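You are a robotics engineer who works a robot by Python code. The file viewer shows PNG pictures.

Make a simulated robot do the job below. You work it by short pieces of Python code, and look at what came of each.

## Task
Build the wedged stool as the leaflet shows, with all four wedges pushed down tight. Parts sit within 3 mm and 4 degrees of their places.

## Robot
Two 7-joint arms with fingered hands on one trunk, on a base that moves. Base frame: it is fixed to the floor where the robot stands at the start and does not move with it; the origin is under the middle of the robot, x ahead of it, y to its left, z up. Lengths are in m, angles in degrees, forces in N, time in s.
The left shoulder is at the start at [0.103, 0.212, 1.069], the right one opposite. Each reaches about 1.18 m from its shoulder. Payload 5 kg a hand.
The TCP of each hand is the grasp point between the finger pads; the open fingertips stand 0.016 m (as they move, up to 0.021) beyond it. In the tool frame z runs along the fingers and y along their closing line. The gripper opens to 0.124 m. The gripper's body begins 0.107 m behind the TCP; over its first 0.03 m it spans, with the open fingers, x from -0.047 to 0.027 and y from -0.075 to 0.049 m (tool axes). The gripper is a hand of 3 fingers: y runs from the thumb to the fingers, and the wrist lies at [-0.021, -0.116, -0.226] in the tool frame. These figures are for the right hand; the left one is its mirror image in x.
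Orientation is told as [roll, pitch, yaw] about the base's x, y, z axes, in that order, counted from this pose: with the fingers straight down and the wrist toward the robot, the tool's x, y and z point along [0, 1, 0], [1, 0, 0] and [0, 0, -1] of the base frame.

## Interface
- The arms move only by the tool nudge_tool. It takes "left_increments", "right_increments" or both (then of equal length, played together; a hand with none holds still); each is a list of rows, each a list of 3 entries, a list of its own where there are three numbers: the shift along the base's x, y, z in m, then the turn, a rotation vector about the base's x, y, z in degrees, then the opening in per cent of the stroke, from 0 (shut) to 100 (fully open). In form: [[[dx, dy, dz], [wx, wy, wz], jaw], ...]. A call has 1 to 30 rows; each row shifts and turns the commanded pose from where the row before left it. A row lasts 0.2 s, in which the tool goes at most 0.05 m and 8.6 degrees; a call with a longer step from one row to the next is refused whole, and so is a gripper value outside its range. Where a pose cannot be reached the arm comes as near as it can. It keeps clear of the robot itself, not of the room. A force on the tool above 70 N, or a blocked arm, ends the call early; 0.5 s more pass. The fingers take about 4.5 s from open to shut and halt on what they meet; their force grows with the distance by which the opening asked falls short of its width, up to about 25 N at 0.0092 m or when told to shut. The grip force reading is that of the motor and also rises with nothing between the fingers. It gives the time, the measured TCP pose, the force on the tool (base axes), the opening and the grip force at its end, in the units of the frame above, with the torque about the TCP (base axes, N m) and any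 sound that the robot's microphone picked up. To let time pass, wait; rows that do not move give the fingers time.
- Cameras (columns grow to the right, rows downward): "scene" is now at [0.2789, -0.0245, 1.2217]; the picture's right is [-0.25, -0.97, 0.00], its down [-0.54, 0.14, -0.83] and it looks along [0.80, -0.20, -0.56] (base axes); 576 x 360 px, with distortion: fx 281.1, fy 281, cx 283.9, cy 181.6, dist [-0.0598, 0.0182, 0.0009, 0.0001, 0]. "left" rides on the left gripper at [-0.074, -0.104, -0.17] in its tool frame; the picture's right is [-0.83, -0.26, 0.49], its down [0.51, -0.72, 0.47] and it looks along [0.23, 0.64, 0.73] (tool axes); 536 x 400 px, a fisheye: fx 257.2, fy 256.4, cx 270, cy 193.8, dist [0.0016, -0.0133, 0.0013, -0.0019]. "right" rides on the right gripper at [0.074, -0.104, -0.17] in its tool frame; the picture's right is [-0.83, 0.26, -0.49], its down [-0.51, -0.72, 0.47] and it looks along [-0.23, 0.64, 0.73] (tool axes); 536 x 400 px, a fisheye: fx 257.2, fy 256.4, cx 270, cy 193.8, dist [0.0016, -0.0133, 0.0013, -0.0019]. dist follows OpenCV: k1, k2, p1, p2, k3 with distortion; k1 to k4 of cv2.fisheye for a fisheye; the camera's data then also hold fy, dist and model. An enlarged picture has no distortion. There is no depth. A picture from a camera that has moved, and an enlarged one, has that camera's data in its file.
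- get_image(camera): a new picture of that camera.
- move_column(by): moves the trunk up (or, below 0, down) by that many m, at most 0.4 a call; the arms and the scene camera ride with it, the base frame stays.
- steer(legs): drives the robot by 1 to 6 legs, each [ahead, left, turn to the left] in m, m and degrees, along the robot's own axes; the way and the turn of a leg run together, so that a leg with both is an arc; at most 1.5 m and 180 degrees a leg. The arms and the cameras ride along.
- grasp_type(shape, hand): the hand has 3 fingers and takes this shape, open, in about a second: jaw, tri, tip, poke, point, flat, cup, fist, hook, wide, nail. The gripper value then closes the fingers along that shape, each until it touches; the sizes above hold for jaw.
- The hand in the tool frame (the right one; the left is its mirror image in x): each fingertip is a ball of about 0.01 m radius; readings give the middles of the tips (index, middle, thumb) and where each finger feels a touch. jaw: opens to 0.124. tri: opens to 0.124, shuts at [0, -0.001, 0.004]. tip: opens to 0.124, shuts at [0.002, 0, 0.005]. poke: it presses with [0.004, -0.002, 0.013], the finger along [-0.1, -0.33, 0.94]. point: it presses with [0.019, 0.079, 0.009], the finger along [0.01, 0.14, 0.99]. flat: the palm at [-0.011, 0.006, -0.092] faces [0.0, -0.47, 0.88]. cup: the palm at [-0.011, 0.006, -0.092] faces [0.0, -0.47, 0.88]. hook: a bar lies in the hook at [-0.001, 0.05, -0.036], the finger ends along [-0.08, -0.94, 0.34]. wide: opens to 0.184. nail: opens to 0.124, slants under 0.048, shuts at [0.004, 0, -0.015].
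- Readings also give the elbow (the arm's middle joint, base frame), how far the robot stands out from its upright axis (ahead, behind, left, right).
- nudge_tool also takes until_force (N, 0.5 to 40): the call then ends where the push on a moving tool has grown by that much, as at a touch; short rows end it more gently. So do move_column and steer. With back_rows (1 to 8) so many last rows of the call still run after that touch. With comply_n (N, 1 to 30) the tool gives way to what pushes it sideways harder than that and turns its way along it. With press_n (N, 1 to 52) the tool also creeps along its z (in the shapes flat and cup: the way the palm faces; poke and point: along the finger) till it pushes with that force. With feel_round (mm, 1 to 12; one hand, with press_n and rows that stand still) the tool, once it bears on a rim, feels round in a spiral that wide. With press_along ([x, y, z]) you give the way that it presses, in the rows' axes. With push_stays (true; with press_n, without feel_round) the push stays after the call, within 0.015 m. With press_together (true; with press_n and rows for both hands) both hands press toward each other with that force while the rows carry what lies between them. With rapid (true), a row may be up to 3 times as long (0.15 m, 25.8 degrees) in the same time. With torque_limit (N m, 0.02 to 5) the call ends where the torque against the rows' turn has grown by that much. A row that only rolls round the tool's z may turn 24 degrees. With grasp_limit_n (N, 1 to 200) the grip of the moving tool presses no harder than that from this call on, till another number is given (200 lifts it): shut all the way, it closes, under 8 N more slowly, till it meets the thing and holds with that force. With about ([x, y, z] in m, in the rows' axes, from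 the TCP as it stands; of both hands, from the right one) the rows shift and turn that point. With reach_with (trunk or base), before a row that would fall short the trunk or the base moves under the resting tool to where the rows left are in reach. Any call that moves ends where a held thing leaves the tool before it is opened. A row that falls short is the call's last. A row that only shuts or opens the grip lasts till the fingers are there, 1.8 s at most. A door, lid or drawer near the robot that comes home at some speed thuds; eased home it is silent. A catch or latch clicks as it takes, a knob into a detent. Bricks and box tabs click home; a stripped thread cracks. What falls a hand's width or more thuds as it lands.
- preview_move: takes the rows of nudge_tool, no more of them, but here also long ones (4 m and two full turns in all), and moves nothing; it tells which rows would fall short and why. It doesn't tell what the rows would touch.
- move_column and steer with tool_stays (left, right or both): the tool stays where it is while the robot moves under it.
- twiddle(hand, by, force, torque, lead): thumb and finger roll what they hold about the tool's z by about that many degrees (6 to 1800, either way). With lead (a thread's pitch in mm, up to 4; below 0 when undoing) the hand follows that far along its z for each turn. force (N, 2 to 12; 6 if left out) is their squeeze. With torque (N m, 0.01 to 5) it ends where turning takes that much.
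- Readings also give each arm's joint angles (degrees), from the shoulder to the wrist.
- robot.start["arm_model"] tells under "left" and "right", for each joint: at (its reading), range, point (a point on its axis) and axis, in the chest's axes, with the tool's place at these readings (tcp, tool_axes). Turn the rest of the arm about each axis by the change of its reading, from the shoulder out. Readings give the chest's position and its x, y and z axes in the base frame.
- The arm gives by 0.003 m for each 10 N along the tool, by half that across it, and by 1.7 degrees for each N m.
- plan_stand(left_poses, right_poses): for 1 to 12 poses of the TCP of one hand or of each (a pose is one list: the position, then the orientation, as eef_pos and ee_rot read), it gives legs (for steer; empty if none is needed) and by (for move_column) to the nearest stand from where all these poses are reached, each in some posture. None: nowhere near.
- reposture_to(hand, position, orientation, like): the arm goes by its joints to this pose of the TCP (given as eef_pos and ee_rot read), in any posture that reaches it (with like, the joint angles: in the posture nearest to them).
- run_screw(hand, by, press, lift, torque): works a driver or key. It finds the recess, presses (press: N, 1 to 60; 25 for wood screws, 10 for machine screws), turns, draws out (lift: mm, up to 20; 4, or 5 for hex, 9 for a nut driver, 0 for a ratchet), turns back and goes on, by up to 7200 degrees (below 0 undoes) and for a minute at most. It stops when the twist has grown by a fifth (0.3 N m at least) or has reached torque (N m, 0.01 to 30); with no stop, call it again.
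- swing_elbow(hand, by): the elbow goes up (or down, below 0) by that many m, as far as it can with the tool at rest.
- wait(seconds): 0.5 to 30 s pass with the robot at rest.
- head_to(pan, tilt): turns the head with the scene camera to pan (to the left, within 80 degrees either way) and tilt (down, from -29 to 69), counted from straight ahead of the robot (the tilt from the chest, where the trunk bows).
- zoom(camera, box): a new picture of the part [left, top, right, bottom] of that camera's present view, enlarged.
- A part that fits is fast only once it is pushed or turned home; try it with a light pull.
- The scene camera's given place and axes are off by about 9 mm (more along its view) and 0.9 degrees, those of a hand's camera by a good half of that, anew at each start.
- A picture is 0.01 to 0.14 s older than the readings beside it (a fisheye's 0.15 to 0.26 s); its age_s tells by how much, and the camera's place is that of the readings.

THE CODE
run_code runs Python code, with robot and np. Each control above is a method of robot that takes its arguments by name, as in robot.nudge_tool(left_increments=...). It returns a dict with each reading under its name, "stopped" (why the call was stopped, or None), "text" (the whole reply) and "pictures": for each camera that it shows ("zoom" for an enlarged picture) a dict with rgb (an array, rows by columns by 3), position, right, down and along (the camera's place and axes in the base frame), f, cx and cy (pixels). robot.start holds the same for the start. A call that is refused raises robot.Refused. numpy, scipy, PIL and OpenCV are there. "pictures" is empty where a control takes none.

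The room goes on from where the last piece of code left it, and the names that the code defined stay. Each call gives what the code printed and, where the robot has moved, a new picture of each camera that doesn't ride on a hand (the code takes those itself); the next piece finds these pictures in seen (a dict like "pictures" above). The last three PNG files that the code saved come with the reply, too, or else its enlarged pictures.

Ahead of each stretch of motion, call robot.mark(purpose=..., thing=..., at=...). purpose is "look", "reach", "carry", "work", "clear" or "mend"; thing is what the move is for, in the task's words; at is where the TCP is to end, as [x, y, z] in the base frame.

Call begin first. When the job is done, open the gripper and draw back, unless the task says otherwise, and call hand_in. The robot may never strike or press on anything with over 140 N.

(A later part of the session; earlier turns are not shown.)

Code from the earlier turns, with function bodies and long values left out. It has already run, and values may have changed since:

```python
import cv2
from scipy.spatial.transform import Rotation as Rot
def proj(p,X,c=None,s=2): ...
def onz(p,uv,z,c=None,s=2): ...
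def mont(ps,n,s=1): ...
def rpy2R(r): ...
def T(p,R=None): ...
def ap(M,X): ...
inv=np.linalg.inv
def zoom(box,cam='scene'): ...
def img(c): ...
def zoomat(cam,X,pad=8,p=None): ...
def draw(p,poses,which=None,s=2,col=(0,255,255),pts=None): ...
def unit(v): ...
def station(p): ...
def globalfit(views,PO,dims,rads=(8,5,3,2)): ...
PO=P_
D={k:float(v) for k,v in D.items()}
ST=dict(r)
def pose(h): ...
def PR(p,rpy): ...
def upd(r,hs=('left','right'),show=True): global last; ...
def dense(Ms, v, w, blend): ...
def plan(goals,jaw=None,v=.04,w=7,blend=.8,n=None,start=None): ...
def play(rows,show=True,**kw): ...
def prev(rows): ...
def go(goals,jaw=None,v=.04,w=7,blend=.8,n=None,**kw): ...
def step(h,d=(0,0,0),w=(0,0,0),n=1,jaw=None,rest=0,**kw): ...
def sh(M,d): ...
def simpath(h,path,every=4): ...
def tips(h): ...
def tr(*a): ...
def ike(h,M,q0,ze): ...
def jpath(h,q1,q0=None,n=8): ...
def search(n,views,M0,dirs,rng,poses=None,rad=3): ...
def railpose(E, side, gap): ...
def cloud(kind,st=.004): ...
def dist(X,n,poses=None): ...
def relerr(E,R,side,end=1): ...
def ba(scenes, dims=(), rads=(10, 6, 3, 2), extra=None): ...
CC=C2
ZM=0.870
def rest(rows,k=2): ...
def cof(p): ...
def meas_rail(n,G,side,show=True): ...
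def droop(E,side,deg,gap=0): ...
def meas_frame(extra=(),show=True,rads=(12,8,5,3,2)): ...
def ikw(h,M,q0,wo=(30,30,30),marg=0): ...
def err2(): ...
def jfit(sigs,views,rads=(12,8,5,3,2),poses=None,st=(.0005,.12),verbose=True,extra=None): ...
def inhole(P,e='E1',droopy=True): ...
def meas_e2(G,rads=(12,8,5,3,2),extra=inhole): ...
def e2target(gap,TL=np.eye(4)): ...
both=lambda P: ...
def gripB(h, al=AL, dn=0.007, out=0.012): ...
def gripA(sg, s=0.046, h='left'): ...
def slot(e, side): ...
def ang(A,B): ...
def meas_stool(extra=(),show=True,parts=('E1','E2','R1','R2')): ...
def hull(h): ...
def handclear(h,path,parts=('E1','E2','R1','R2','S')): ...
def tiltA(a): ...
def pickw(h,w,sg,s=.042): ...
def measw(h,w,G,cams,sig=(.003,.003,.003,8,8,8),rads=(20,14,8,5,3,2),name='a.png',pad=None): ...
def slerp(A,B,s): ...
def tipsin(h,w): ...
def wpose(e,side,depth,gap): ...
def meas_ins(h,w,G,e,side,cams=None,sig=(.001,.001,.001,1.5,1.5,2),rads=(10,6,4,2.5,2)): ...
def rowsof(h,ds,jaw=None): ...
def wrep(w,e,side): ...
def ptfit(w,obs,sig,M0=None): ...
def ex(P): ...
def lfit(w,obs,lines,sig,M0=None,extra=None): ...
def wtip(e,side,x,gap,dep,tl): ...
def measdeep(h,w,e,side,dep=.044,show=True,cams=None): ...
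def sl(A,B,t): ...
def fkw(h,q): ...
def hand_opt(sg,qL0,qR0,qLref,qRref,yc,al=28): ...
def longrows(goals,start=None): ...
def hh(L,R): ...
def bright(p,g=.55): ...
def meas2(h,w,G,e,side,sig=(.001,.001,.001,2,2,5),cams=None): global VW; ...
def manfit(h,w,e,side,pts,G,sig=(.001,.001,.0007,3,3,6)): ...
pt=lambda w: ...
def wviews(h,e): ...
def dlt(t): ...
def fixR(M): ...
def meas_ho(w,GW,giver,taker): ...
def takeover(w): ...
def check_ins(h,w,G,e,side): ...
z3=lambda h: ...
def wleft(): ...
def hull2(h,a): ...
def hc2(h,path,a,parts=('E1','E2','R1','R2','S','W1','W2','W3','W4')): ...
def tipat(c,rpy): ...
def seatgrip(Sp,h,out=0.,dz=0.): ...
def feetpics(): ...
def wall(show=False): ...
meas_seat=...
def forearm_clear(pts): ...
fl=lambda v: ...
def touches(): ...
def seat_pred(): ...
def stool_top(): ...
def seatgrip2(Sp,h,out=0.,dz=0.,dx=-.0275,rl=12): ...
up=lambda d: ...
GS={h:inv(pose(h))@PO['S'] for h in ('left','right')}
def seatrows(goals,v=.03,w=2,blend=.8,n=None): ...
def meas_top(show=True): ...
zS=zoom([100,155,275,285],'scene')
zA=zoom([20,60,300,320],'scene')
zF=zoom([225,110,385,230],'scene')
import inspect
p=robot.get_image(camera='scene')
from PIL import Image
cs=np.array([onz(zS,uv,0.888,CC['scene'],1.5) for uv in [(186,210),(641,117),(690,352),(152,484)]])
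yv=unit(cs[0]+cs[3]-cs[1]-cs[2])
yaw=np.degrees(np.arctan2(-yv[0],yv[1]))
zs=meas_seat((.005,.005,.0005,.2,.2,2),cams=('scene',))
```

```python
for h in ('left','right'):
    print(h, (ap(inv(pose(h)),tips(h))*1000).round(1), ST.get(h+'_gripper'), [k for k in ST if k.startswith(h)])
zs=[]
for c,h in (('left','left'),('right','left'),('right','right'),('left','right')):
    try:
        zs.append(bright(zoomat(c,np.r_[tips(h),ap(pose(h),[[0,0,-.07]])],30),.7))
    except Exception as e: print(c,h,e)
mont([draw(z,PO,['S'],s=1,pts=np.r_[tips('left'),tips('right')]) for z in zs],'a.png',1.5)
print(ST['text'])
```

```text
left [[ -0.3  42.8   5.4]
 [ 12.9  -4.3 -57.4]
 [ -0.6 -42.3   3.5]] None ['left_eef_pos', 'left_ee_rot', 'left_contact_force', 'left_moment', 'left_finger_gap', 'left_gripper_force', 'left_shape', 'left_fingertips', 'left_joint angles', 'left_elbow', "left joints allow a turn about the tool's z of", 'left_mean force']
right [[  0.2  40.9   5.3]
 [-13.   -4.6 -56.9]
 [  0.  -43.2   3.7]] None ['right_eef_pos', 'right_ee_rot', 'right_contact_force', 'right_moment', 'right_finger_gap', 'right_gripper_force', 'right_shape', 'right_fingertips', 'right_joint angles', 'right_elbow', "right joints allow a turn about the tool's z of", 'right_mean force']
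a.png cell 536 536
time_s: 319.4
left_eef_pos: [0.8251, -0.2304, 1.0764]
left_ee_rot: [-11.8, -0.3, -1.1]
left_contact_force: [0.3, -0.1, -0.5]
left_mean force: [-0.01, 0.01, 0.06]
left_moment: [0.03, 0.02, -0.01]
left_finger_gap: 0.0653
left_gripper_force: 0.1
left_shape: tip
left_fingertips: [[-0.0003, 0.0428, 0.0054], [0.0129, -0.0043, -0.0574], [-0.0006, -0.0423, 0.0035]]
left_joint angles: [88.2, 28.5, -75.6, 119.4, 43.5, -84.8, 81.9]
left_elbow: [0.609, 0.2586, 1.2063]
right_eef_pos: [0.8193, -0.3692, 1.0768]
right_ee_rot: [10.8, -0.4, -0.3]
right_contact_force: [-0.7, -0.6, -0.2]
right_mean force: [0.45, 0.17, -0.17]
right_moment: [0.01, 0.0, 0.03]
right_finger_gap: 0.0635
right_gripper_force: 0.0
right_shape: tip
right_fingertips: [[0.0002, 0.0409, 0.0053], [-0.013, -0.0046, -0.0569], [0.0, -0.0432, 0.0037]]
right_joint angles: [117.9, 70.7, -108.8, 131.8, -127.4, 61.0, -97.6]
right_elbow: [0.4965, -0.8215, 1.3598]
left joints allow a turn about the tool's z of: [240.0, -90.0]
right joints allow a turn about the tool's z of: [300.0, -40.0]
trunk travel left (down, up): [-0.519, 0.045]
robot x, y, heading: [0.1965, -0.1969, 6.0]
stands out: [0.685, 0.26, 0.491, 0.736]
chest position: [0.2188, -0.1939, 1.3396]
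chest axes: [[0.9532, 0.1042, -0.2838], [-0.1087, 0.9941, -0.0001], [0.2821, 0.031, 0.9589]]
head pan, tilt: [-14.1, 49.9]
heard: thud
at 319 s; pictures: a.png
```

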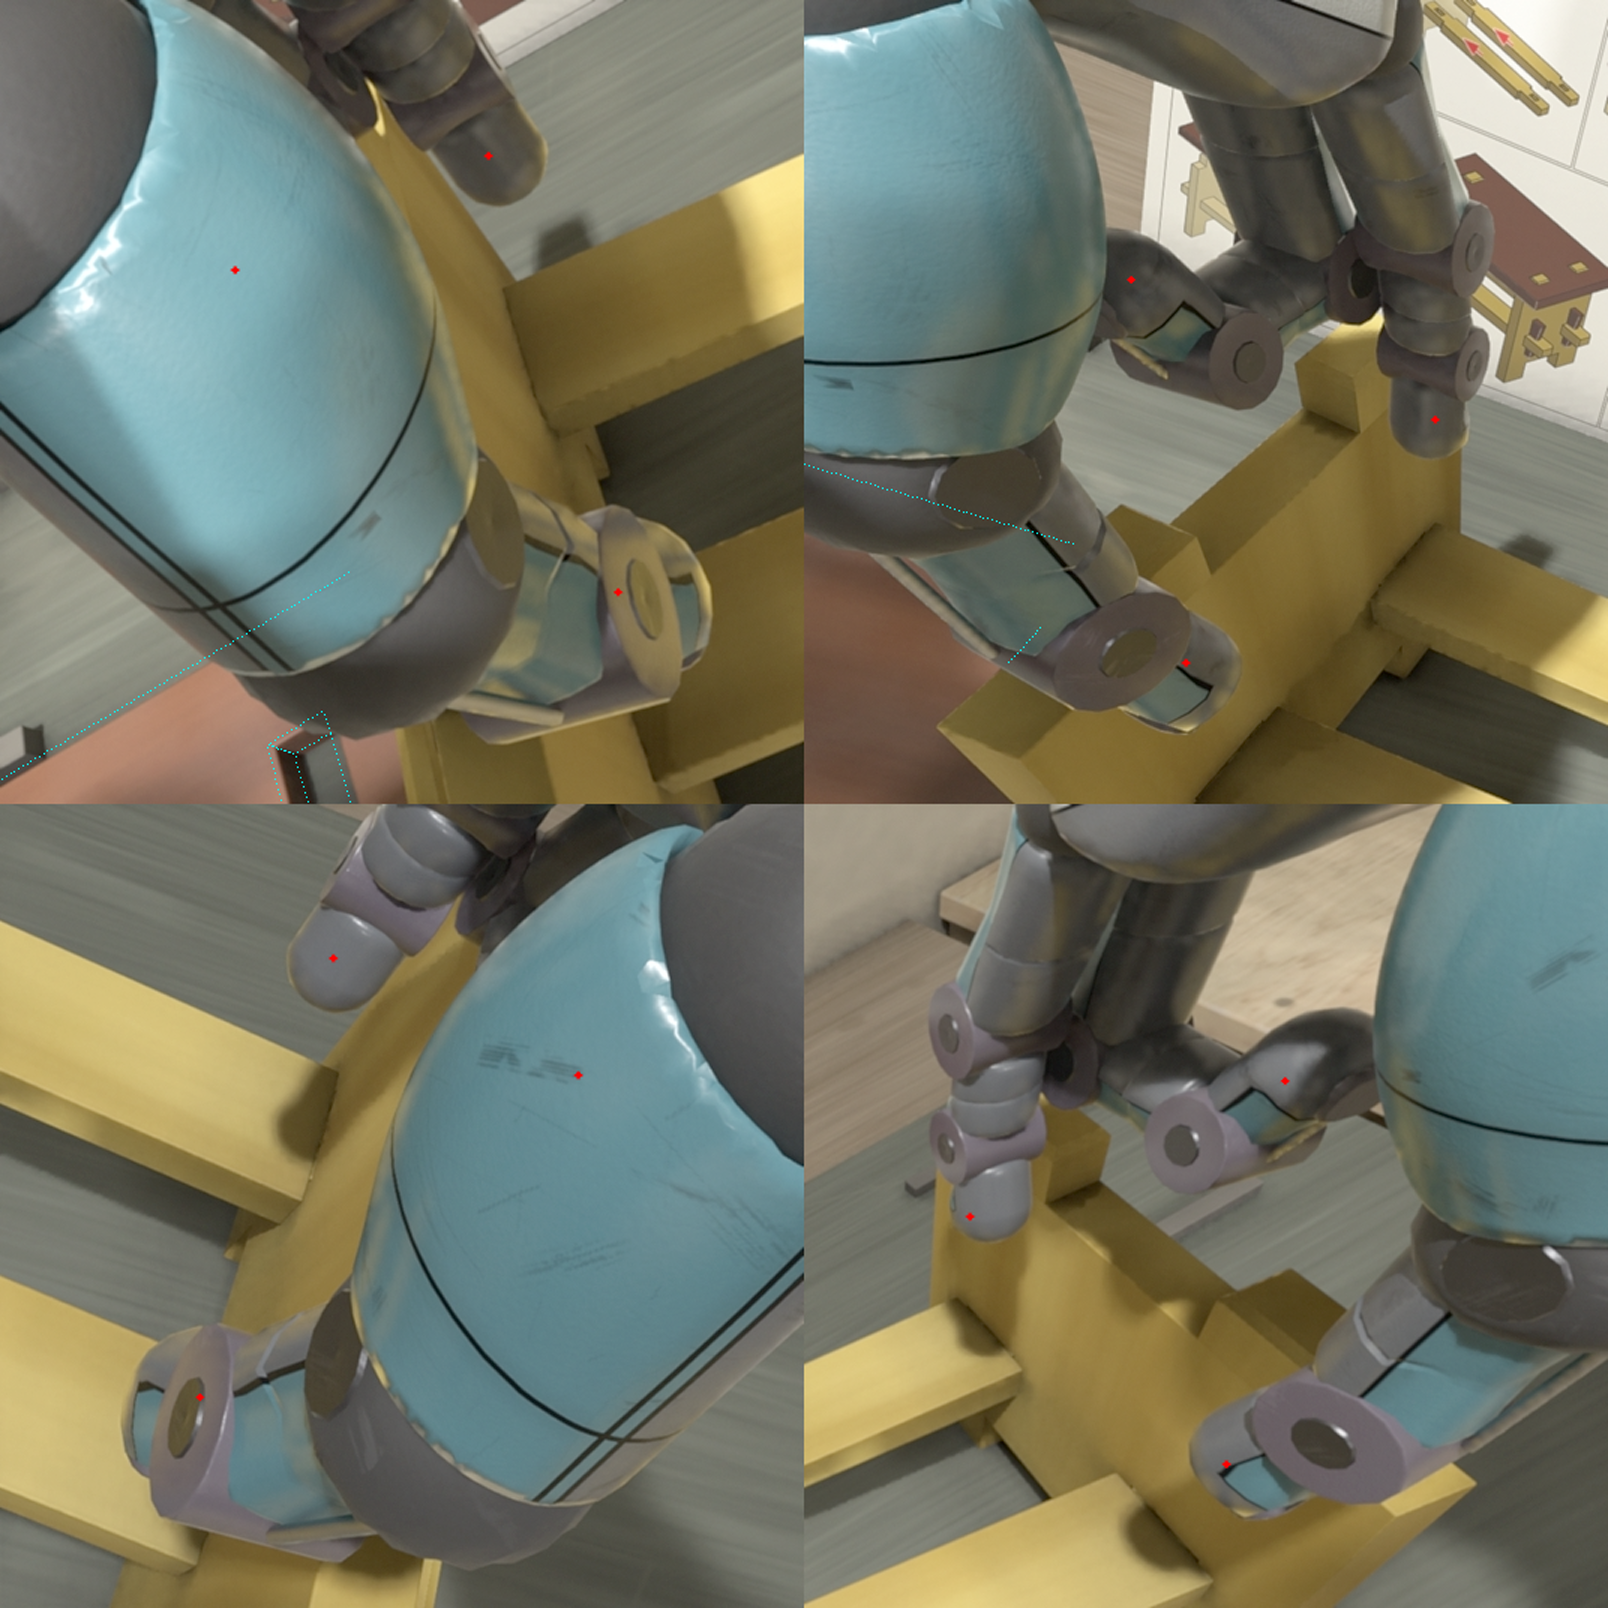

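```python
def ringdraw(z,cs,rs,s=1.5):
    a=cv2.resize(z['rgb'],None,fx=s,fy=s,interpolation=cv2.INTER_CUBIC).copy()
    for c in cs:
        uv=proj(z,np.array([c]),cof(z),s)[0]; d=np.linalg.norm(c-np.array(z['position']))
        print(z['cam'],'uv',uv.round(1),'mm/px',round(d/z['f']/s*1000,4),'dist',round(d,3))
        cv2.circle(a,(int(uv[0]),int(uv[1])),2,(255,0,0),-1)
    return a
zt=[];ims=[]
for c,h,i,pad in (('right','left',2,32),('left','right',2,32),('scene','left',2,16),('scene','right',2,16),('right','left',0,28),('left','right',0,28)):
    z=bright(zoomat(c,[tips(h)[i]],pad),.65); zt.append(z); ims.append(ringdraw(z,[tips(h)[i]],None,1.5))
print([a.shape for a in ims])
Hh=max(a.shape[0] for a in ims); Wd=max(a.shape[1] for a in ims)
can=np.zeros((2*Hh,3*Wd,3),np.uint8)
for k,a in enumerate(ims): can[(k%2)*Hh:(k%2)*Hh+a.shape[0],(k//2)*Wd:(k//2)*Wd+a.shape[1]]=a
Image.fromarray(can).save('a.png'); print(Hh,Wd)
```

```text
right uv [466.3 386.6] mm/px 0.1167 dist 0.221
left uv [348.7 378. ] mm/px 0.1237 dist 0.219
scene uv [447.7 283.7] mm/px 0.1246 dist 0.586
scene uv [432.6 282.9] mm/px 0.1293 dist 0.605
right uv [437.2 430.8] mm/px 0.0941 dist 0.261
left uv [370.4 434.8] mm/px 0.0937 dist 0.255
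[(804, 804, 3), (804, 804, 3), (537, 864, 3), (537, 864, 3), (804, 804, 3), (804, 804, 3)]
804 864
at 319 s; pictures: none, as the robot has not moved
```

```python
import os
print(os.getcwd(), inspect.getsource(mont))
Image.fromarray(can[:, :2*Wd]).save('/tmp/a.png'); Image.fromarray(can[:, 2*Wd:]).save('/tmp/b.png')
```

```text
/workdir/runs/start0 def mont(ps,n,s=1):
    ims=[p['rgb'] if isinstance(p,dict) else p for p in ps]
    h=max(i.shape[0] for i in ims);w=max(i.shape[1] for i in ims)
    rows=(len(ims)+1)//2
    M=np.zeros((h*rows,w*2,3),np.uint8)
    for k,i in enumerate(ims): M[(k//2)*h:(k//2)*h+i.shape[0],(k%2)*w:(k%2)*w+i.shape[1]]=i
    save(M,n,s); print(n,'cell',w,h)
at 319 s; pictures: a.png, b.png
```

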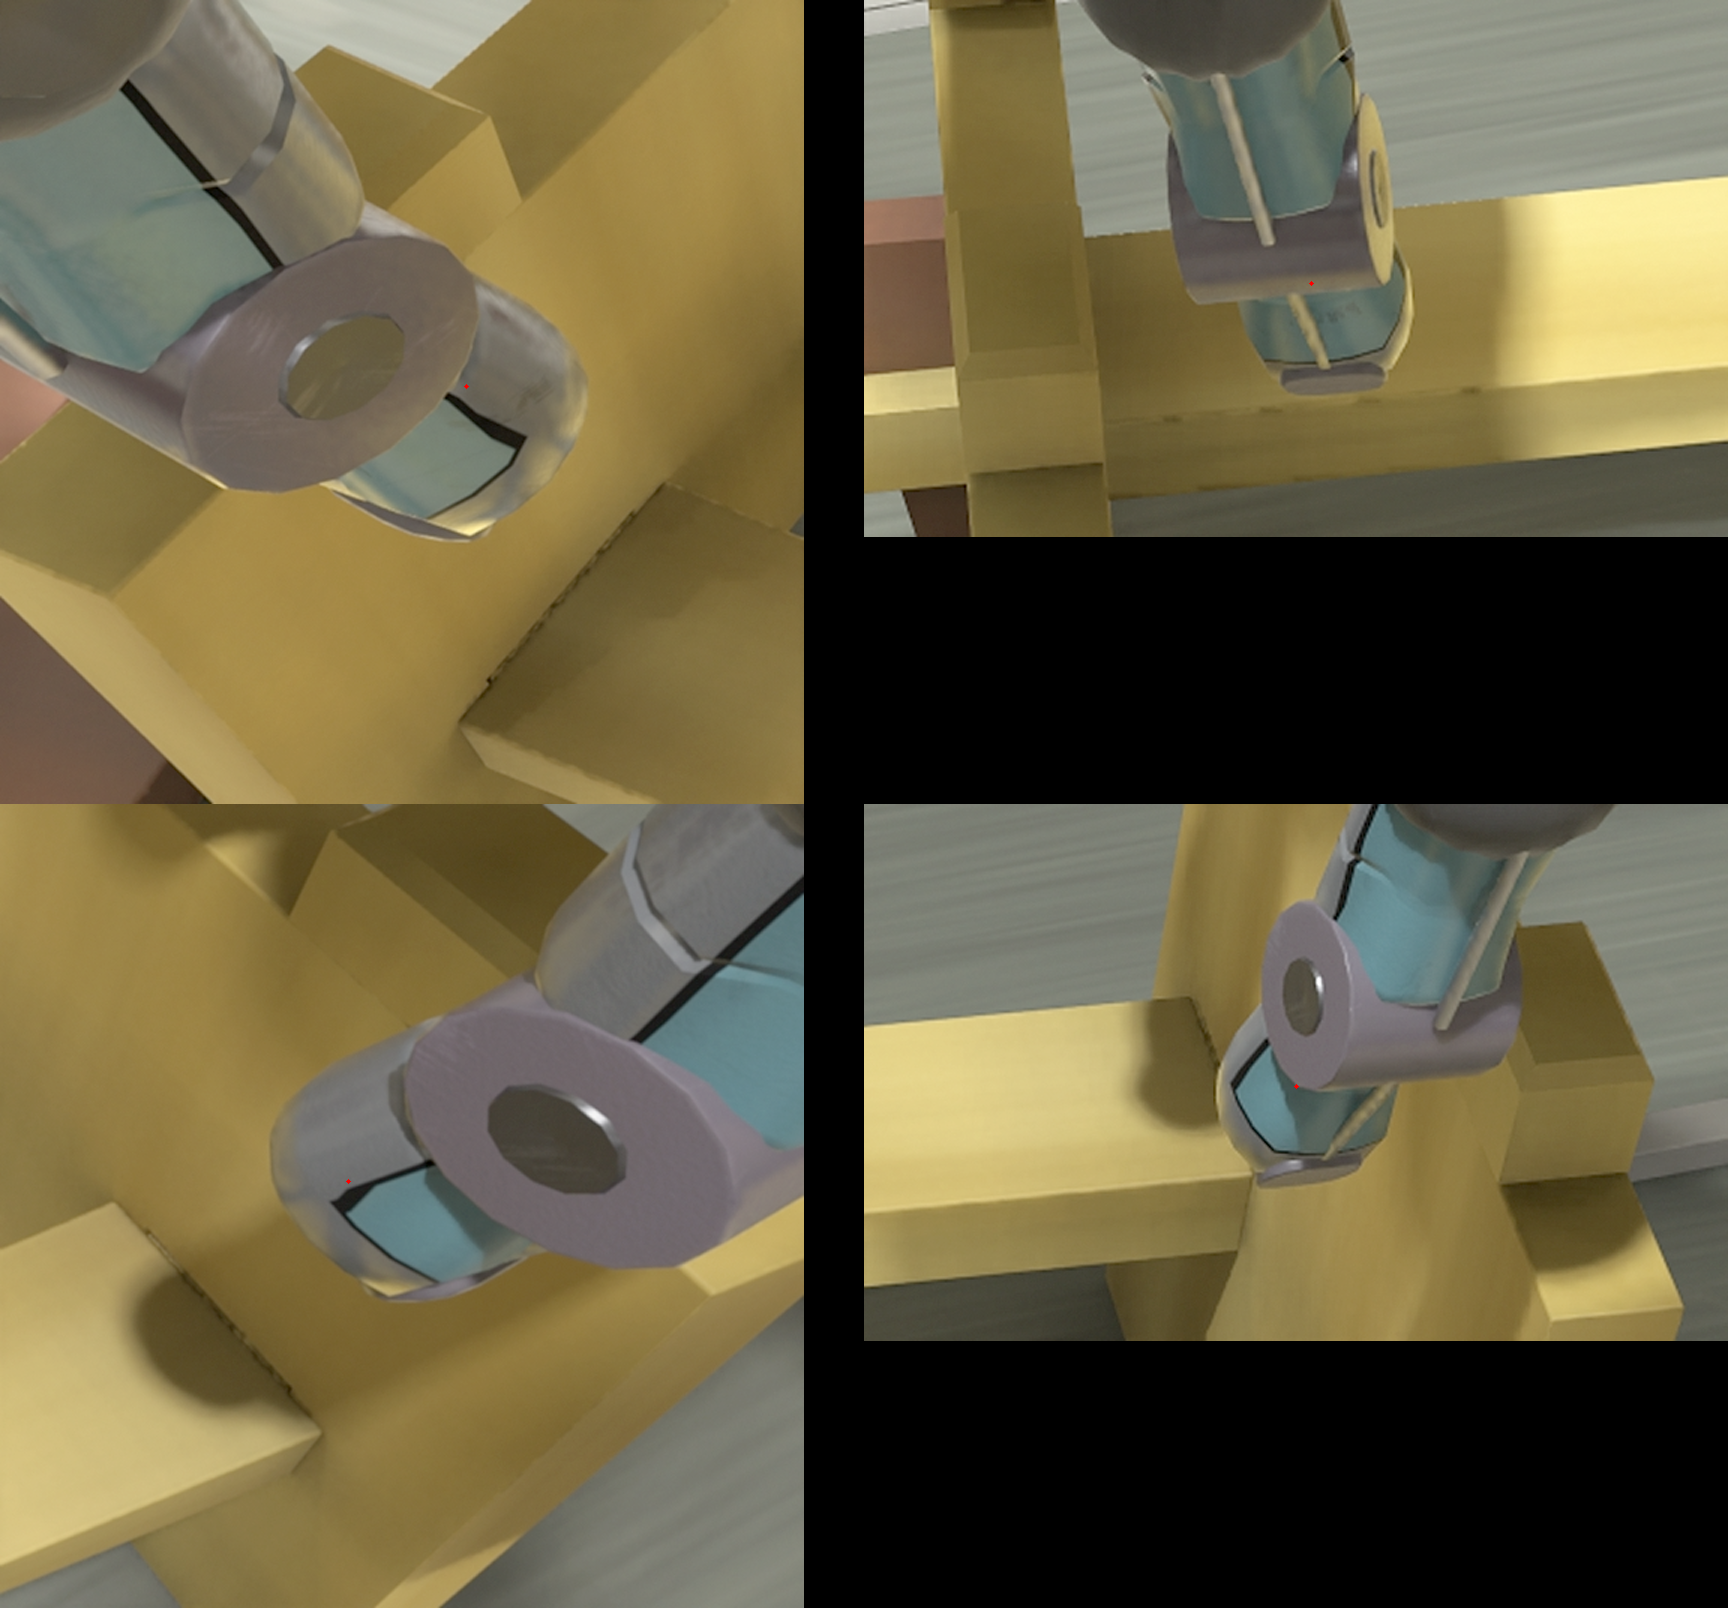

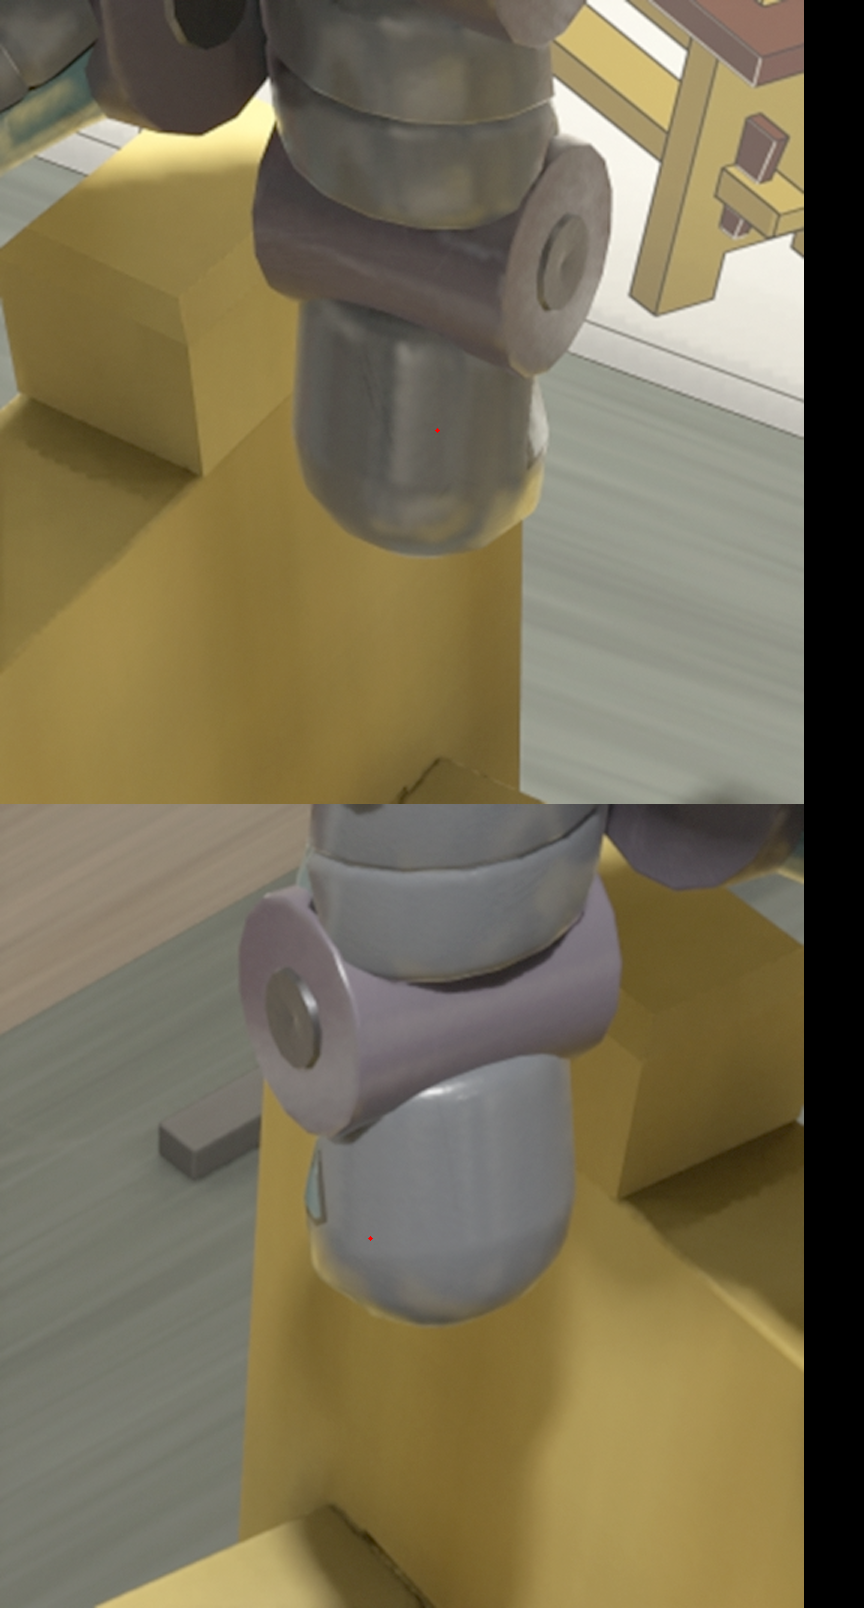

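```python
for h in ('left','right'):
    print(h,(ap(inv(GS[h]),[[0,.042,.0054],[0,-.043,.0036]])*1000).round(1))
am=robot.start['arm_model']
for h in ('left','right'):
    print(h,am[h])
```

```text
left [[ 16.3 157.3  -5.2]
 [-68.7 158.   -3.7]]
right [[  16.9 -157.1   -6.5]
 [ -68.1 -157.6   -4.7]]
left {'at': [113.09, 29.51, -35.36, 101.84, 48.38, -115.17, 41.01], 'range': [[-66.0, 170.0], [-23.0, 147.0], [-147.0, 147.0], [2.0, 144.0], [-164.0, 164.0], [-115.0, 115.0], [-172.0, 172.0]], 'point': [[0.02, 0.1279, 0.0], [0.02, 0.2117, 0.0], [0.1349, 0.2824, 0.049], [0.4009, 0.4293, 0.1942], [0.3974, 0.359, 0.3219], [0.3312, 0.1806, 0.5542], [0.3841, 0.1807, 0.5391]], 'axis': [[0.0, -1.0, 0.0], [-0.3922, 0.0, 0.9199], [-0.8005, -0.4926, -0.3413], [0.5965, -0.7097, -0.3748], [0.2206, 0.5939, -0.7737], [-0.1807, -0.7546, -0.6308], [-0.9613, -0.0001, 0.2755]], 'slides': [False, False, False, False, False, False, False], 'tcp': [0.5594, 0.1593, 0.4438], 'tool_axes': [[-0.0002, 1.0, -0.0001], [0.7986, 0.0002, 0.6019], [0.6019, 0.0, -0.7986]]}
right {'at': [42.33, 98.11, 28.34, 103.03, 95.9, -84.96, 16.87], 'range': [[-66.0, 170.0], [-23.0, 147.0], [-147.0, 147.0], [2.0, 144.0], [-164.0, 164.0], [-115.0, 115.0], [-172.0, 172.0]], 'point': [[0.02, -0.128, 0.0], [0.02, -0.2117, 0.0], [0.0064, -0.3538, 0.015], [-0.0134, -0.683, 0.0836], [0.035, -0.6763, 0.221], [0.1392, -0.5897, 0.489], [0.1921, -0.5897, 0.4738]], 'axis': [[0.0, -1.0, 0.0], [-0.7392, 0.0, -0.6734], [-0.095, -0.99, 0.1043], [-0.9377, 0.1241, 0.3245], [0.347, 0.2884, 0.8924], [0.0793, -0.9571, 0.2785], [0.9614, -0.0004, -0.2752]], 'slides': [False, False, False, False, False, False, False], 'tcp': [0.3674, -0.5684, 0.3787], 'tool_axes': [[0.0006, 1.0, 0.0004], [0.7983, -0.0007, 0.6022], [0.6022, 0.0, -0.7983]]}
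at 319 s; pictures: none, as the robot has not moved
```

```python
def Rx(a): return Rot.from_euler('x',a,degrees=True).as_matrix()
def Rzz(a): return Rot.from_euler('z',a,degrees=True).as_matrix()
R0=rpy2R((0,0,0))
def padgrip(Sp,h,out=0.,dz=.002,rl=35,a=.06,za=.005,dx=0.):
    s=1 if h=='left' else -1
    R=Sp[:3,:3]@Rx(-s*rl)@Rzz(s*90)@R0
    return T(ap(Sp,[dx,s*(.15+.0095+out),dz])-R@np.array([s*.0035,a,za]),R)
def baseT(b): return T([b[0],b[1],0],Rzz(b[2]))
def asif(M,b): return baseT(ST['robot x, y, heading'])@inv(baseT(b))@M
S1=PO['S']@T([0,.11,0],np.eye(3))
for dist_ in (.66,.74,.82):
    b=np.r_[ap(S1,[-dist_,0,0])[:2],7.7]; print('base',b.round(3))
    for h in ('left','right'):
        q=np.array(ST[h+'_joint angles'])
        for ze in (1.0,1.15,1.3):
            qq=q.copy()
            A=pose(h); B=asif(padgrip(S1,h),b)
            for t in np.linspace(0,1,6)[1:]: qq,e,el=ike(h,sl(A,B,t),qq,ze)
            C=B.copy(); C[2,3]+=.21
            q2,e2,el2=ike(h,C,qq,ze+.05)
            print(' ',h,ze,qq,e,el,'|',q2,e2,el2)
```

```text
base [0.103 0.031 7.7  ]
Traceback (most recent call last):
  File "code186", line 18, in <module>
    for t in np.linspace(0,1,6)[1:]: qq,e,el=ike(h,sl(A,B,t),qq,ze)
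                                             ~~~^^^^^^^^^^^^^^^^^^^
  File "code27", line 7, in ike
    s=least_squares(f,np.clip(q0,rg[:,0]+1e-3,rg[:,1]-1e-3),bounds=(rg[:,0],rg[:,1]),max_nfev=100)
  File "code27", line 6, in f
    return np.r_[(Rc@pp+pc-M[:3,3])*100,Rot.from_matrix((Rc@RR_)@M[:3,:3].T).as_rotvec()*30,((Rc@pts[3]+pc)[2]-ze)*2]
                           ~^^^^^^
IndexError: index 3 is out of bounds for axis 1 with size 3
at 319 s; pictures: none, as the robot has not moved
```

```python
def slT(A,B,t): return T(A[:3,3]*(1-t)+B[:3,3]*t,Rot.from_rotvec(Rot.from_matrix(B[:3,:3]@A[:3,:3].T).as_rotvec()*t).as_matrix()@A[:3,:3])
for dist_ in (.66,.74,.82):
    b=np.r_[ap(S1,[-dist_,0,0])[:2],7.7]; print('base',b.round(3))
    for h in ('left','right'):
        q=np.array(ST[h+'_joint angles'])
        for ze in (1.0,1.15,1.3):
            qq=q.copy()
            A=pose(h); B=asif(padgrip(S1,h),b)
            for t in np.linspace(0,1,6)[1:]: qq,e,el=ike(h,slT(A,B,t),qq,ze)
            C=B.copy(); C[2,3]+=.21
            q2,e2,el2=ike(h,C,qq,ze+.05)
            print(' ',h,ze,qq,e,el,'|',q2,e2,el2)
```

```text
base [0.103 0.031 7.7  ]
  left 1.0 [  56.   29.  -40.  103.   47. -115.  135.] 0.0 [0.48 0.26 1.02] | [  86.   38.  -57.  107.   78. -115.  151.] 0.01 [0.56 0.33 1.21]
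  left 1.15 [ 76.  41. -70. 103.  67. -96. 147.] 0.0 [0.52 0.34 1.15] | [  86.   38.  -57.  107.   78. -115.  151.] 0.0 [0.56 0.33 1.21]
  left 1.3 [ 103.   42. -105.  103.   82.  -75.  153.] 0.0 [0.56 0.35 1.3 ] | [109.  44. -87. 107.  92. -96. 152.] 0.0 [0.55 0.36 1.35]
  right 1.0 [  55.   29.  -39.  104. -133.  115.  -45.] 0.0 [ 0.57 -0.58  1.02] | [  85.   39.  -56.  107. -102.  115.  -29.] 0.01 [ 0.66 -0.64  1.21]
  right 1.15 [  76.   42.  -69.  104. -113.   96.  -33.] 0.0 [ 0.62 -0.66  1.15] | [  85.   39.  -56.  107. -102.  115.  -29.] 0.0 [ 0.66 -0.64  1.21]
  right 1.3 [ 103.   43. -105.  104.  -98.   75.  -27.] 0.0 [ 0.67 -0.66  1.3 ] | [109.  45. -87. 107. -88.  95. -28.] 0.0 [ 0.66 -0.67  1.35]
base [0.024 0.02  7.7  ]
  left 1.0 [  59.   21.  -34.   90.   39. -115.  124.] 0.0 [0.52 0.2  1.02] | [  87.   33.  -56.   93.   72. -115.  141.] 0.01 [0.59 0.29 1.22]
  left 1.15 [ 78.  35. -68.  90.  66. -96. 139.] 0.0 [0.55 0.3  1.15] | [  87.   33.  -56.   93.   72. -115.  141.] 0.0 [0.59 0.29 1.22]
  left 1.3 [ 103.   36. -105.   90.   86.  -75.  144.] 0.0 [0.59 0.32 1.3 ] | [109.  38. -87.  93.  91. -96. 144.] 0.0 [0.58 0.33 1.35]
  right 1.0 [  58.   21.  -34.   90. -141.  115.  -56.] 0.0 [ 0.6  -0.52  1.02] | [  87.   33.  -55.   93. -108.  115.  -39.] 0.01 [ 0.68 -0.6   1.21]
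  right 1.15 [  78.   36.  -67.   90. -114.   96.  -41.] 0.0 [ 0.65 -0.61  1.15] | [  87.   33.  -55.   93. -108.  115.  -39.] 0.0 [ 0.68 -0.6   1.21]
  right 1.3 [ 103.   37. -105.   90.  -94.   75.  -36.] 0.0 [ 0.69 -0.62  1.3 ] | [109.  39. -87.  93. -89.  95. -36.] 0.0 [ 0.68 -0.63  1.35]
base [-0.055  0.009  7.7  ]
  left 1.0 [  61.    7.  -19.   73.   17. -115.  106.] 0.0 [0.57 0.1  1.02] | [  89.   25.  -52.   77.   64. -115.  130.] 0.01 [0.62 0.24 1.22]
  left 1.15 [ 80.  27. -64.  73.  62. -96. 129.] 0.0 [0.59 0.25 1.15] | [  89.   25.  -52.   77.   64. -115.  130.] 0.0 [0.62 0.24 1.22]
  left 1.3 [ 103.   29. -106.   73.   91.  -74.  134.] 0.0 [0.62 0.27 1.3 ] | [108.  32. -87.  77.  89. -95. 135.] 0.0 [0.61 0.28 1.35]
  right 1.0 [  61.    7.  -19.   74. -162.  115.  -74.] 0.0 [ 0.62 -0.41  1.02] | [  88.   26.  -52.   77. -116.  115.  -50.] 0.01 [ 0.71 -0.54  1.22]
  right 1.15 [  80.   28.  -64.   74. -118.   96.  -51.] 0.0 [ 0.68 -0.55  1.15] | [  88.   26.  -52.   77. -116.  115.  -50.] 0.0 [ 0.71 -0.54  1.22]
  right 1.3 [ 103.   30. -106.   74.  -89.   74.  -45.] 0.0 [ 0.71 -0.56  1.3 ] | [108.  32. -87.  77. -90.  95. -45.] 0.0 [ 0.71 -0.58  1.35]
at 319 s; pictures: none, as the robot has not moved
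```

```python
ps=img('scene')
print('mat left edge',[onz(ps,uv,ZM,CC['scene'],2).round(3) for uv in [(135,597),(181,380)]],'batten',[onz(ps,uv,ZM+.012,CC['scene'],2).round(3) for uv in [(215,416),(381,384)]])
PO['S']=T(PO['S'][:3,3],Rzz(7.7))
def holepose(Sp,dz=0.,dy=0.,yw=0.): return T(ap(Sp,[0,.11+dy,.018+dz]),Rzz(yw)@Sp[:3,:3]@R0)
L0=pose('left'); R_0=pose('right')
gl=[PR((.815,-.215,1.125),(-9,0,1)),PR((.775,-.03,1.10),(-4,0,5)),holepose(PO['S'],.07),holepose(PO['S'],.016)]
gr=[T(R_0[:3,3]+[.005,0,.045],R_0[:3,:3])]
rows,path=plan({'left':gl,'right':gr},{'left':55},v=.035)
print(len(rows['left'])); prev(rows)
print(hc2('left',path['left'],.043)); print(hc2('right',path['right'],.043))
print([hh(a,b) for a,b in zip(path['left'],path['right'])])
simpath('left',path['left']+[slT(gl[-1],holepose(PO['S']@T([-.008,.122,0],np.eye(3))),t) for t in (.3,.6,1)])
```

```text
mat left edge [array([0.625, 0.244, 0.87 ]), array([0.931, 0.288, 0.87 ])] batten [array([0.85 , 0.215, 0.882]), array([0.875, 0.002, 0.882])]
17
preview: every row is in reach
left fingertips at the last pose, as now bent (base frame): [[0.798, 0.122, 0.909], [0.75, 0.129, 0.971], [0.714, 0.11, 0.91]]
right fingertips at the last pose, as now bent (base frame): [[0.863, -0.368, 1.118], [0.818, -0.393, 1.176], [0.779, -0.369, 1.12]]
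[0.024 0.028 0.044 0.057 0.057 0.068 0.088 0.115 0.144 0.166 0.162 0.14  0.118 0.096 0.074 0.046 0.025 0.014]
[0.031 0.031 0.032 0.033 0.035 0.037 0.039 0.041 0.043 0.045 0.047 0.049 0.052 0.054 0.057 0.059 0.061 0.062]
[0.018, 0.019, 0.025, 0.042, 0.066, 0.092, 0.12, 0.148, 0.177, 0.202, 0.227, 0.254, 0.283, 0.312, 0.342, 0.363, 0.374, 0.38]
0 [ 88.  29. -76. 119.  44. -85.  82.] 0.0 elbow [0.61 0.26 1.2 ] wrist [ 0.71 -0.16  1.29]
4 [ 92.  34. -73. 124.  49. -91.  82.] 0.0 elbow [0.59 0.3  1.24] wrist [ 0.69 -0.12  1.34]
8 [ 90.  50. -72. 131.  50. -88.  77.] 0.0 elbow [0.5  0.39 1.25] wrist [ 0.66 -0.01  1.32]
12 [ 82.  62. -76. 132.  42. -78.  72.] 0.0 elbow [0.41 0.45 1.24] wrist [0.65 0.07 1.24]
16 [ 75.  66. -80. 127.  33. -68.  72.] 0.0 elbow [0.36 0.46 1.22] wrist [0.64 0.12 1.15]
20 [ 72.  78. -81. 123.  35. -52.  65.] 0.0 elbow [0.27 0.49 1.26] wrist [0.62 0.24 1.12]
at 319 s; pictures: scene
```

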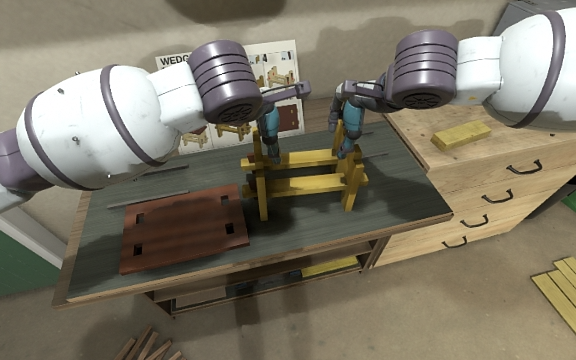

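```python
robot.mark(purpose='mend',thing='seat',at=fl(holepose(PO['S'])[:3,3]))
r=play(rest(rows,2))
print(tipsin('left','S'))
zs=meas_seat(cams=('scene','left'))
print(tipsin('left','S'))
z1=bright(zoomat('scene',tips('left')[[0,2]],16)); z2=bright(zoomat('left',tips('left')[[0,2]],30))
mont([draw(z,PO,['S'],s=1,pts=tips('left')[[0,2]]) for z in (z1,z2)],'a.png',1.5)
```

```text
time_s: 323.2 | left_eef_pos: [0.7548, 0.1156, 0.9145] | left_ee_rot: [-0.3, -0.2, 6.9] | left_contact_force: [-0.1, -0.2, 0.1] | left_mean force: [0.92, -0.25, 0.05] | left_moment: [-0.01, -0.01, 0.0] | left_finger_gap: 0.0686 | left_gripper_force: 0.0 | left_fingertips: [[-0.0001, 0.0427, 0.0056], [0.0129, -0.0043, -0.0574], [-0.0002, -0.0444, 0.0044]] | left_joint angles: [72.5, 66.3, -78.9, 126.8, 31.9, -66.4, 71.8] | left_elbow: [0.3575, 0.4602, 1.2145] | right_eef_pos: [0.8206, -0.368, 1.123] | right_ee_rot: [10.8, -0.4, -0.3] | right_contact_force: [-0.2, -0.3, 0.6] | right_mean force: [0.06, -0.03, 0.3] | right_moment: [0.0, 0.0, -0.01] | right_finger_gap: 0.0635 | right_gripper_force: 0.1 | right_fingertips: [[0.0002, 0.0409, 0.0053], [-0.013, -0.0046, -0.0569], [0.0, -0.0432, 0.0037]] | right_joint angles: [121.3, 70.7, -105.9, 131.4, -121.2, 63.7, -100.7] | right_elbow: [0.4946, -0.8182, 1.3743] | left joints allow a turn about the tool's z of: [230.0, -100.0] | right joints allow a turn about the tool's z of: [300.0, -40.0]
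[[ 39.9 106.4  30.1]
 [-47.2 107.5  31. ]]
S d mm [-1.1  0.7 -0. ] deg [ 0.   -0.    0.05] [610, 527]
med 0.18
[[ 41.  105.5  30.1]
 [-46.1 106.7  31. ]]
a.png cell 576 536
at 323 s; pictures: scene, a.png
```

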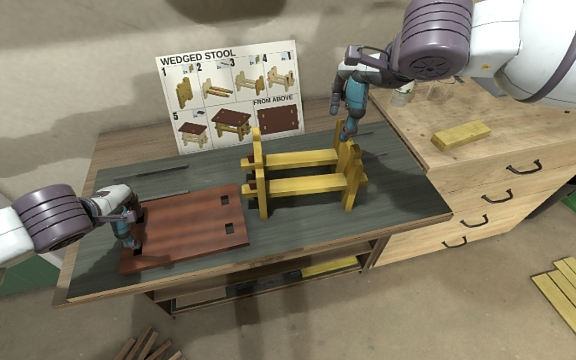

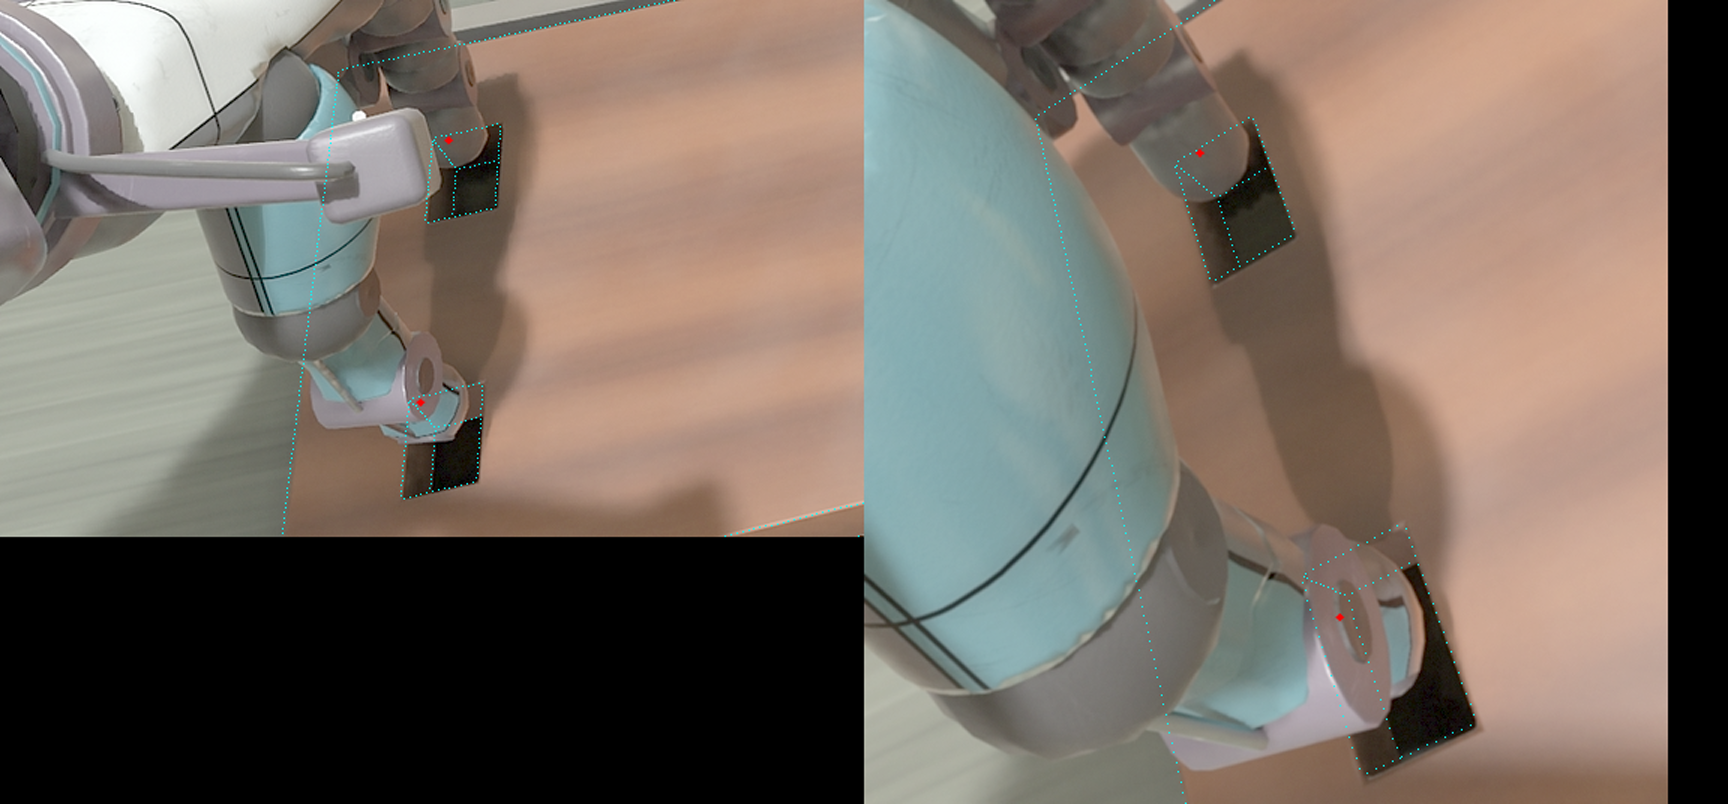

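```python
d=PO['S'][:3,:3]@np.array([.002,.0042,0])
rows={'left':[[fl(d*.6+[0,0,-.004]),[0,0,.4],55.],[fl(d*.4+[0,0,-.004]),[0,0,.3],55.],[[0,0,-.004],[0,0,0],55.],[[0,0,-.003],[0,0,0],55.],[[0,0,-.002],[0,0,0],55.]]}
r=play(rest(rows,2),until_force=4)
print(tipsin('left','S')); touches()
z1=bright(zoomat('scene',tips('left')[[0,2]],16)); z2=bright(zoomat('left',tips('left')[[0,2]],30))
mont([draw(z,PO,['S'],s=1,pts=tips('left')[[0,2]]) for z in (z1,z2)],'a.png',1.5)
```

```text
time_s: 324.9 | left_eef_pos: [0.7584, 0.1203, 0.8979] | left_ee_rot: [-0.3, -0.2, 8.2] | left_contact_force: [-0.2, -0.6, 0.0] | left_mean force: [0.24, -0.34, -0.3] | left_moment: [0.0, 0.01, -0.01] | left_finger_gap: 0.0688 | left_gripper_force: 0.0 | left_fingertips: [[-0.0001, 0.0427, 0.0056], [0.0129, -0.0043, -0.0574], [-0.0002, -0.0444, 0.0044]] | left_touch: [[0.0079, 0.0438, 0.0105], -, [0.0075, -0.0459, 0.0107]] | left_joint angles: [72.4, 66.0, -80.5, 125.5, 30.3, -65.3, 73.3] | left_elbow: [0.3589, 0.4579, 1.2128] | left joints allow a turn about the tool's z of: [230.0, -100.0]
[[ 45.2 110.7  13.5]
 [-41.9 109.9  14.4]]
{'left': [array([ 46.3, 118.7,   8.6]), array([-43.4, 117.5,   8.1])]}
a.png cell 576 536
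at 325 s; pictures: scene, a.png
```

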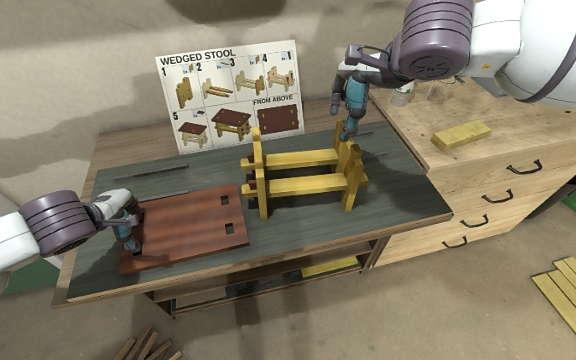

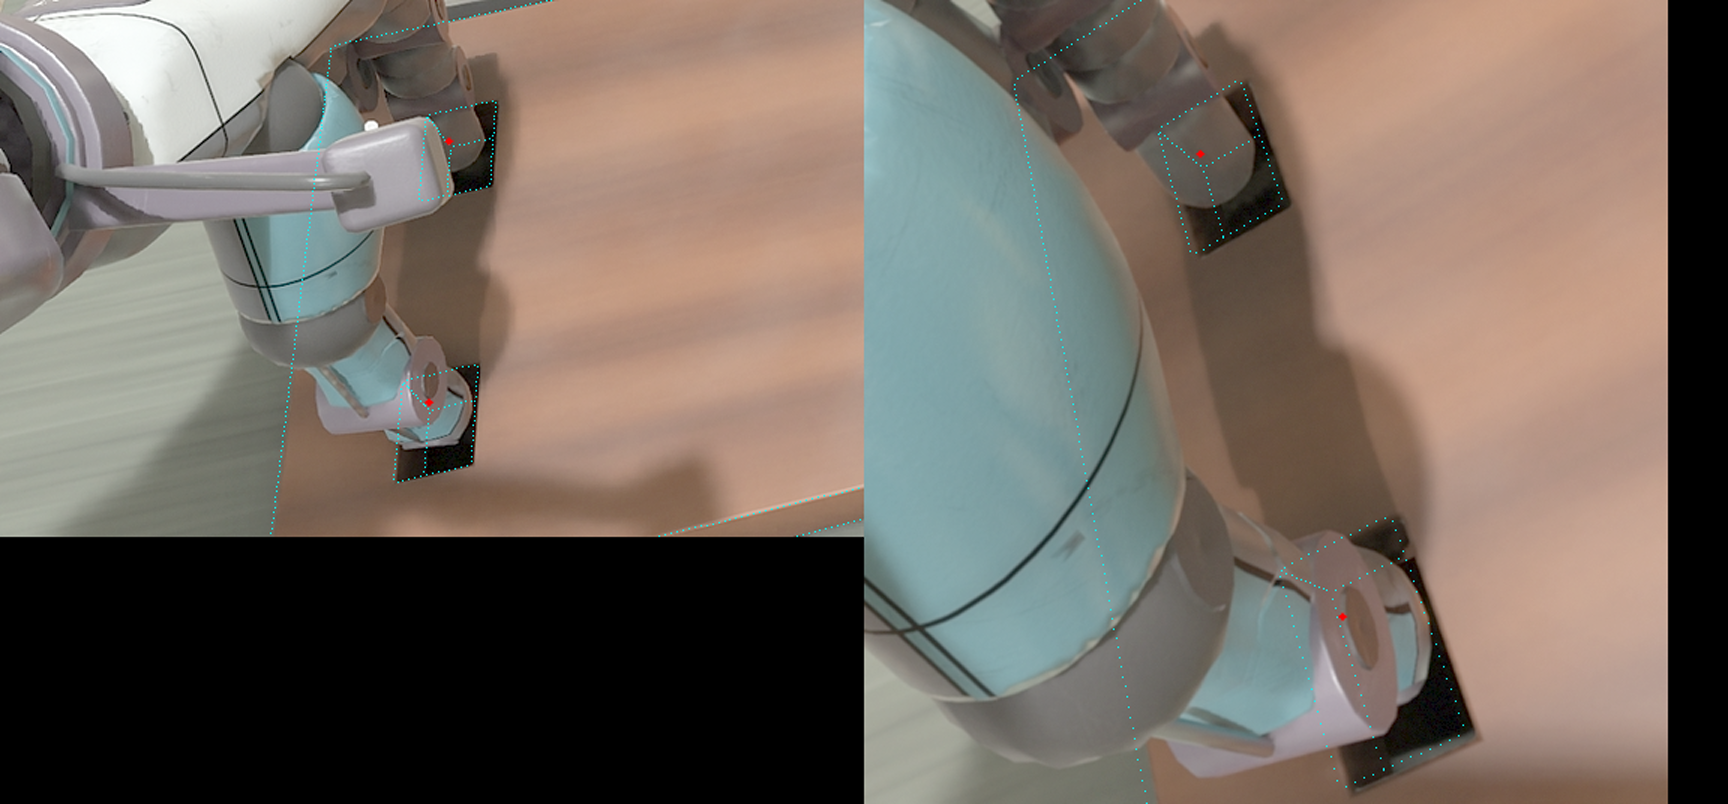

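```python
L0=pose('left'); G=inv(L0)@PO['S']
L1=T(L0[:3,3]+PO['S'][:3,:3]@np.array([-.008,.125,0]),Rzz(-2)@L0[:3,:3])
robot.mark(purpose='mend',thing='seat',at=fl(L1[:3,3]))
rows,path=plan({'left':L1},v=.013)
r=play(rows)
M=pose('left')@G; PO['S']=T(np.r_[M[:2,3]-[0,.002],.879],Rzz(np.degrees(np.arctan2(M[1,0],M[0,0]))+1))
zs=meas_seat((.006,.006,.0001,.02,.02,2),cams=('scene','left'),rads=(20,14,8,5,3,2))
print(PO['S'].round(4),np.degrees(np.arctan2(PO['S'][1,0],PO['S'][0,0]))); print(tipsin('left','S')); touches()
mont([draw(z,PO,['S'],s=1) for z in zs],'a.png',1.5)
```

```text
time_s: 327.8 | left_eef_pos: [0.732, 0.2418, 0.8976] | left_ee_rot: [0.0, -0.2, 6.1] | left_contact_force: [0.2, -3.5, 0.2] | left_moment: [-0.04, 0.02, -0.04] | left_finger_gap: 0.0675 | left_gripper_force: 0.0 | left_fingertips: [[0.0001, 0.0432, 0.0049], [0.0129, -0.0043, -0.0574], [0.0017, -0.0449, 0.0027]] | left_touch: [[0.0068, 0.045, 0.0138], -, [0.0077, -0.0456, 0.0098]] | left_joint angles: [69.9, 79.1, -78.8, 122.1, 36.6, -50.0, 62.2] | left_elbow: [0.2698, 0.4905, 1.2655] | left joints allow a turn about the tool's z of: [220.0, -120.0]
S d mm [ 1.9  1.6 -0. ] deg [ 0.   -0.   -1.25] [585, 489]
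med 0.17
[[ 0.9956 -0.094  -0.      0.7423]
 [ 0.094   0.9956 -0.      0.1313]
 [ 0.      0.      1.      0.879 ]
 [ 0.      0.      0.      1.    ]] 5.395406377510979
[[ 43.4 111.6  13.9]
 [-44.7 112.1  15.7]]
{'left': [array([ 45.1, 118.3,   5. ]), array([-45.5, 118.1,   8.6])]}
a.png cell 576 536
at 328 s; pictures: scene, a.png
```

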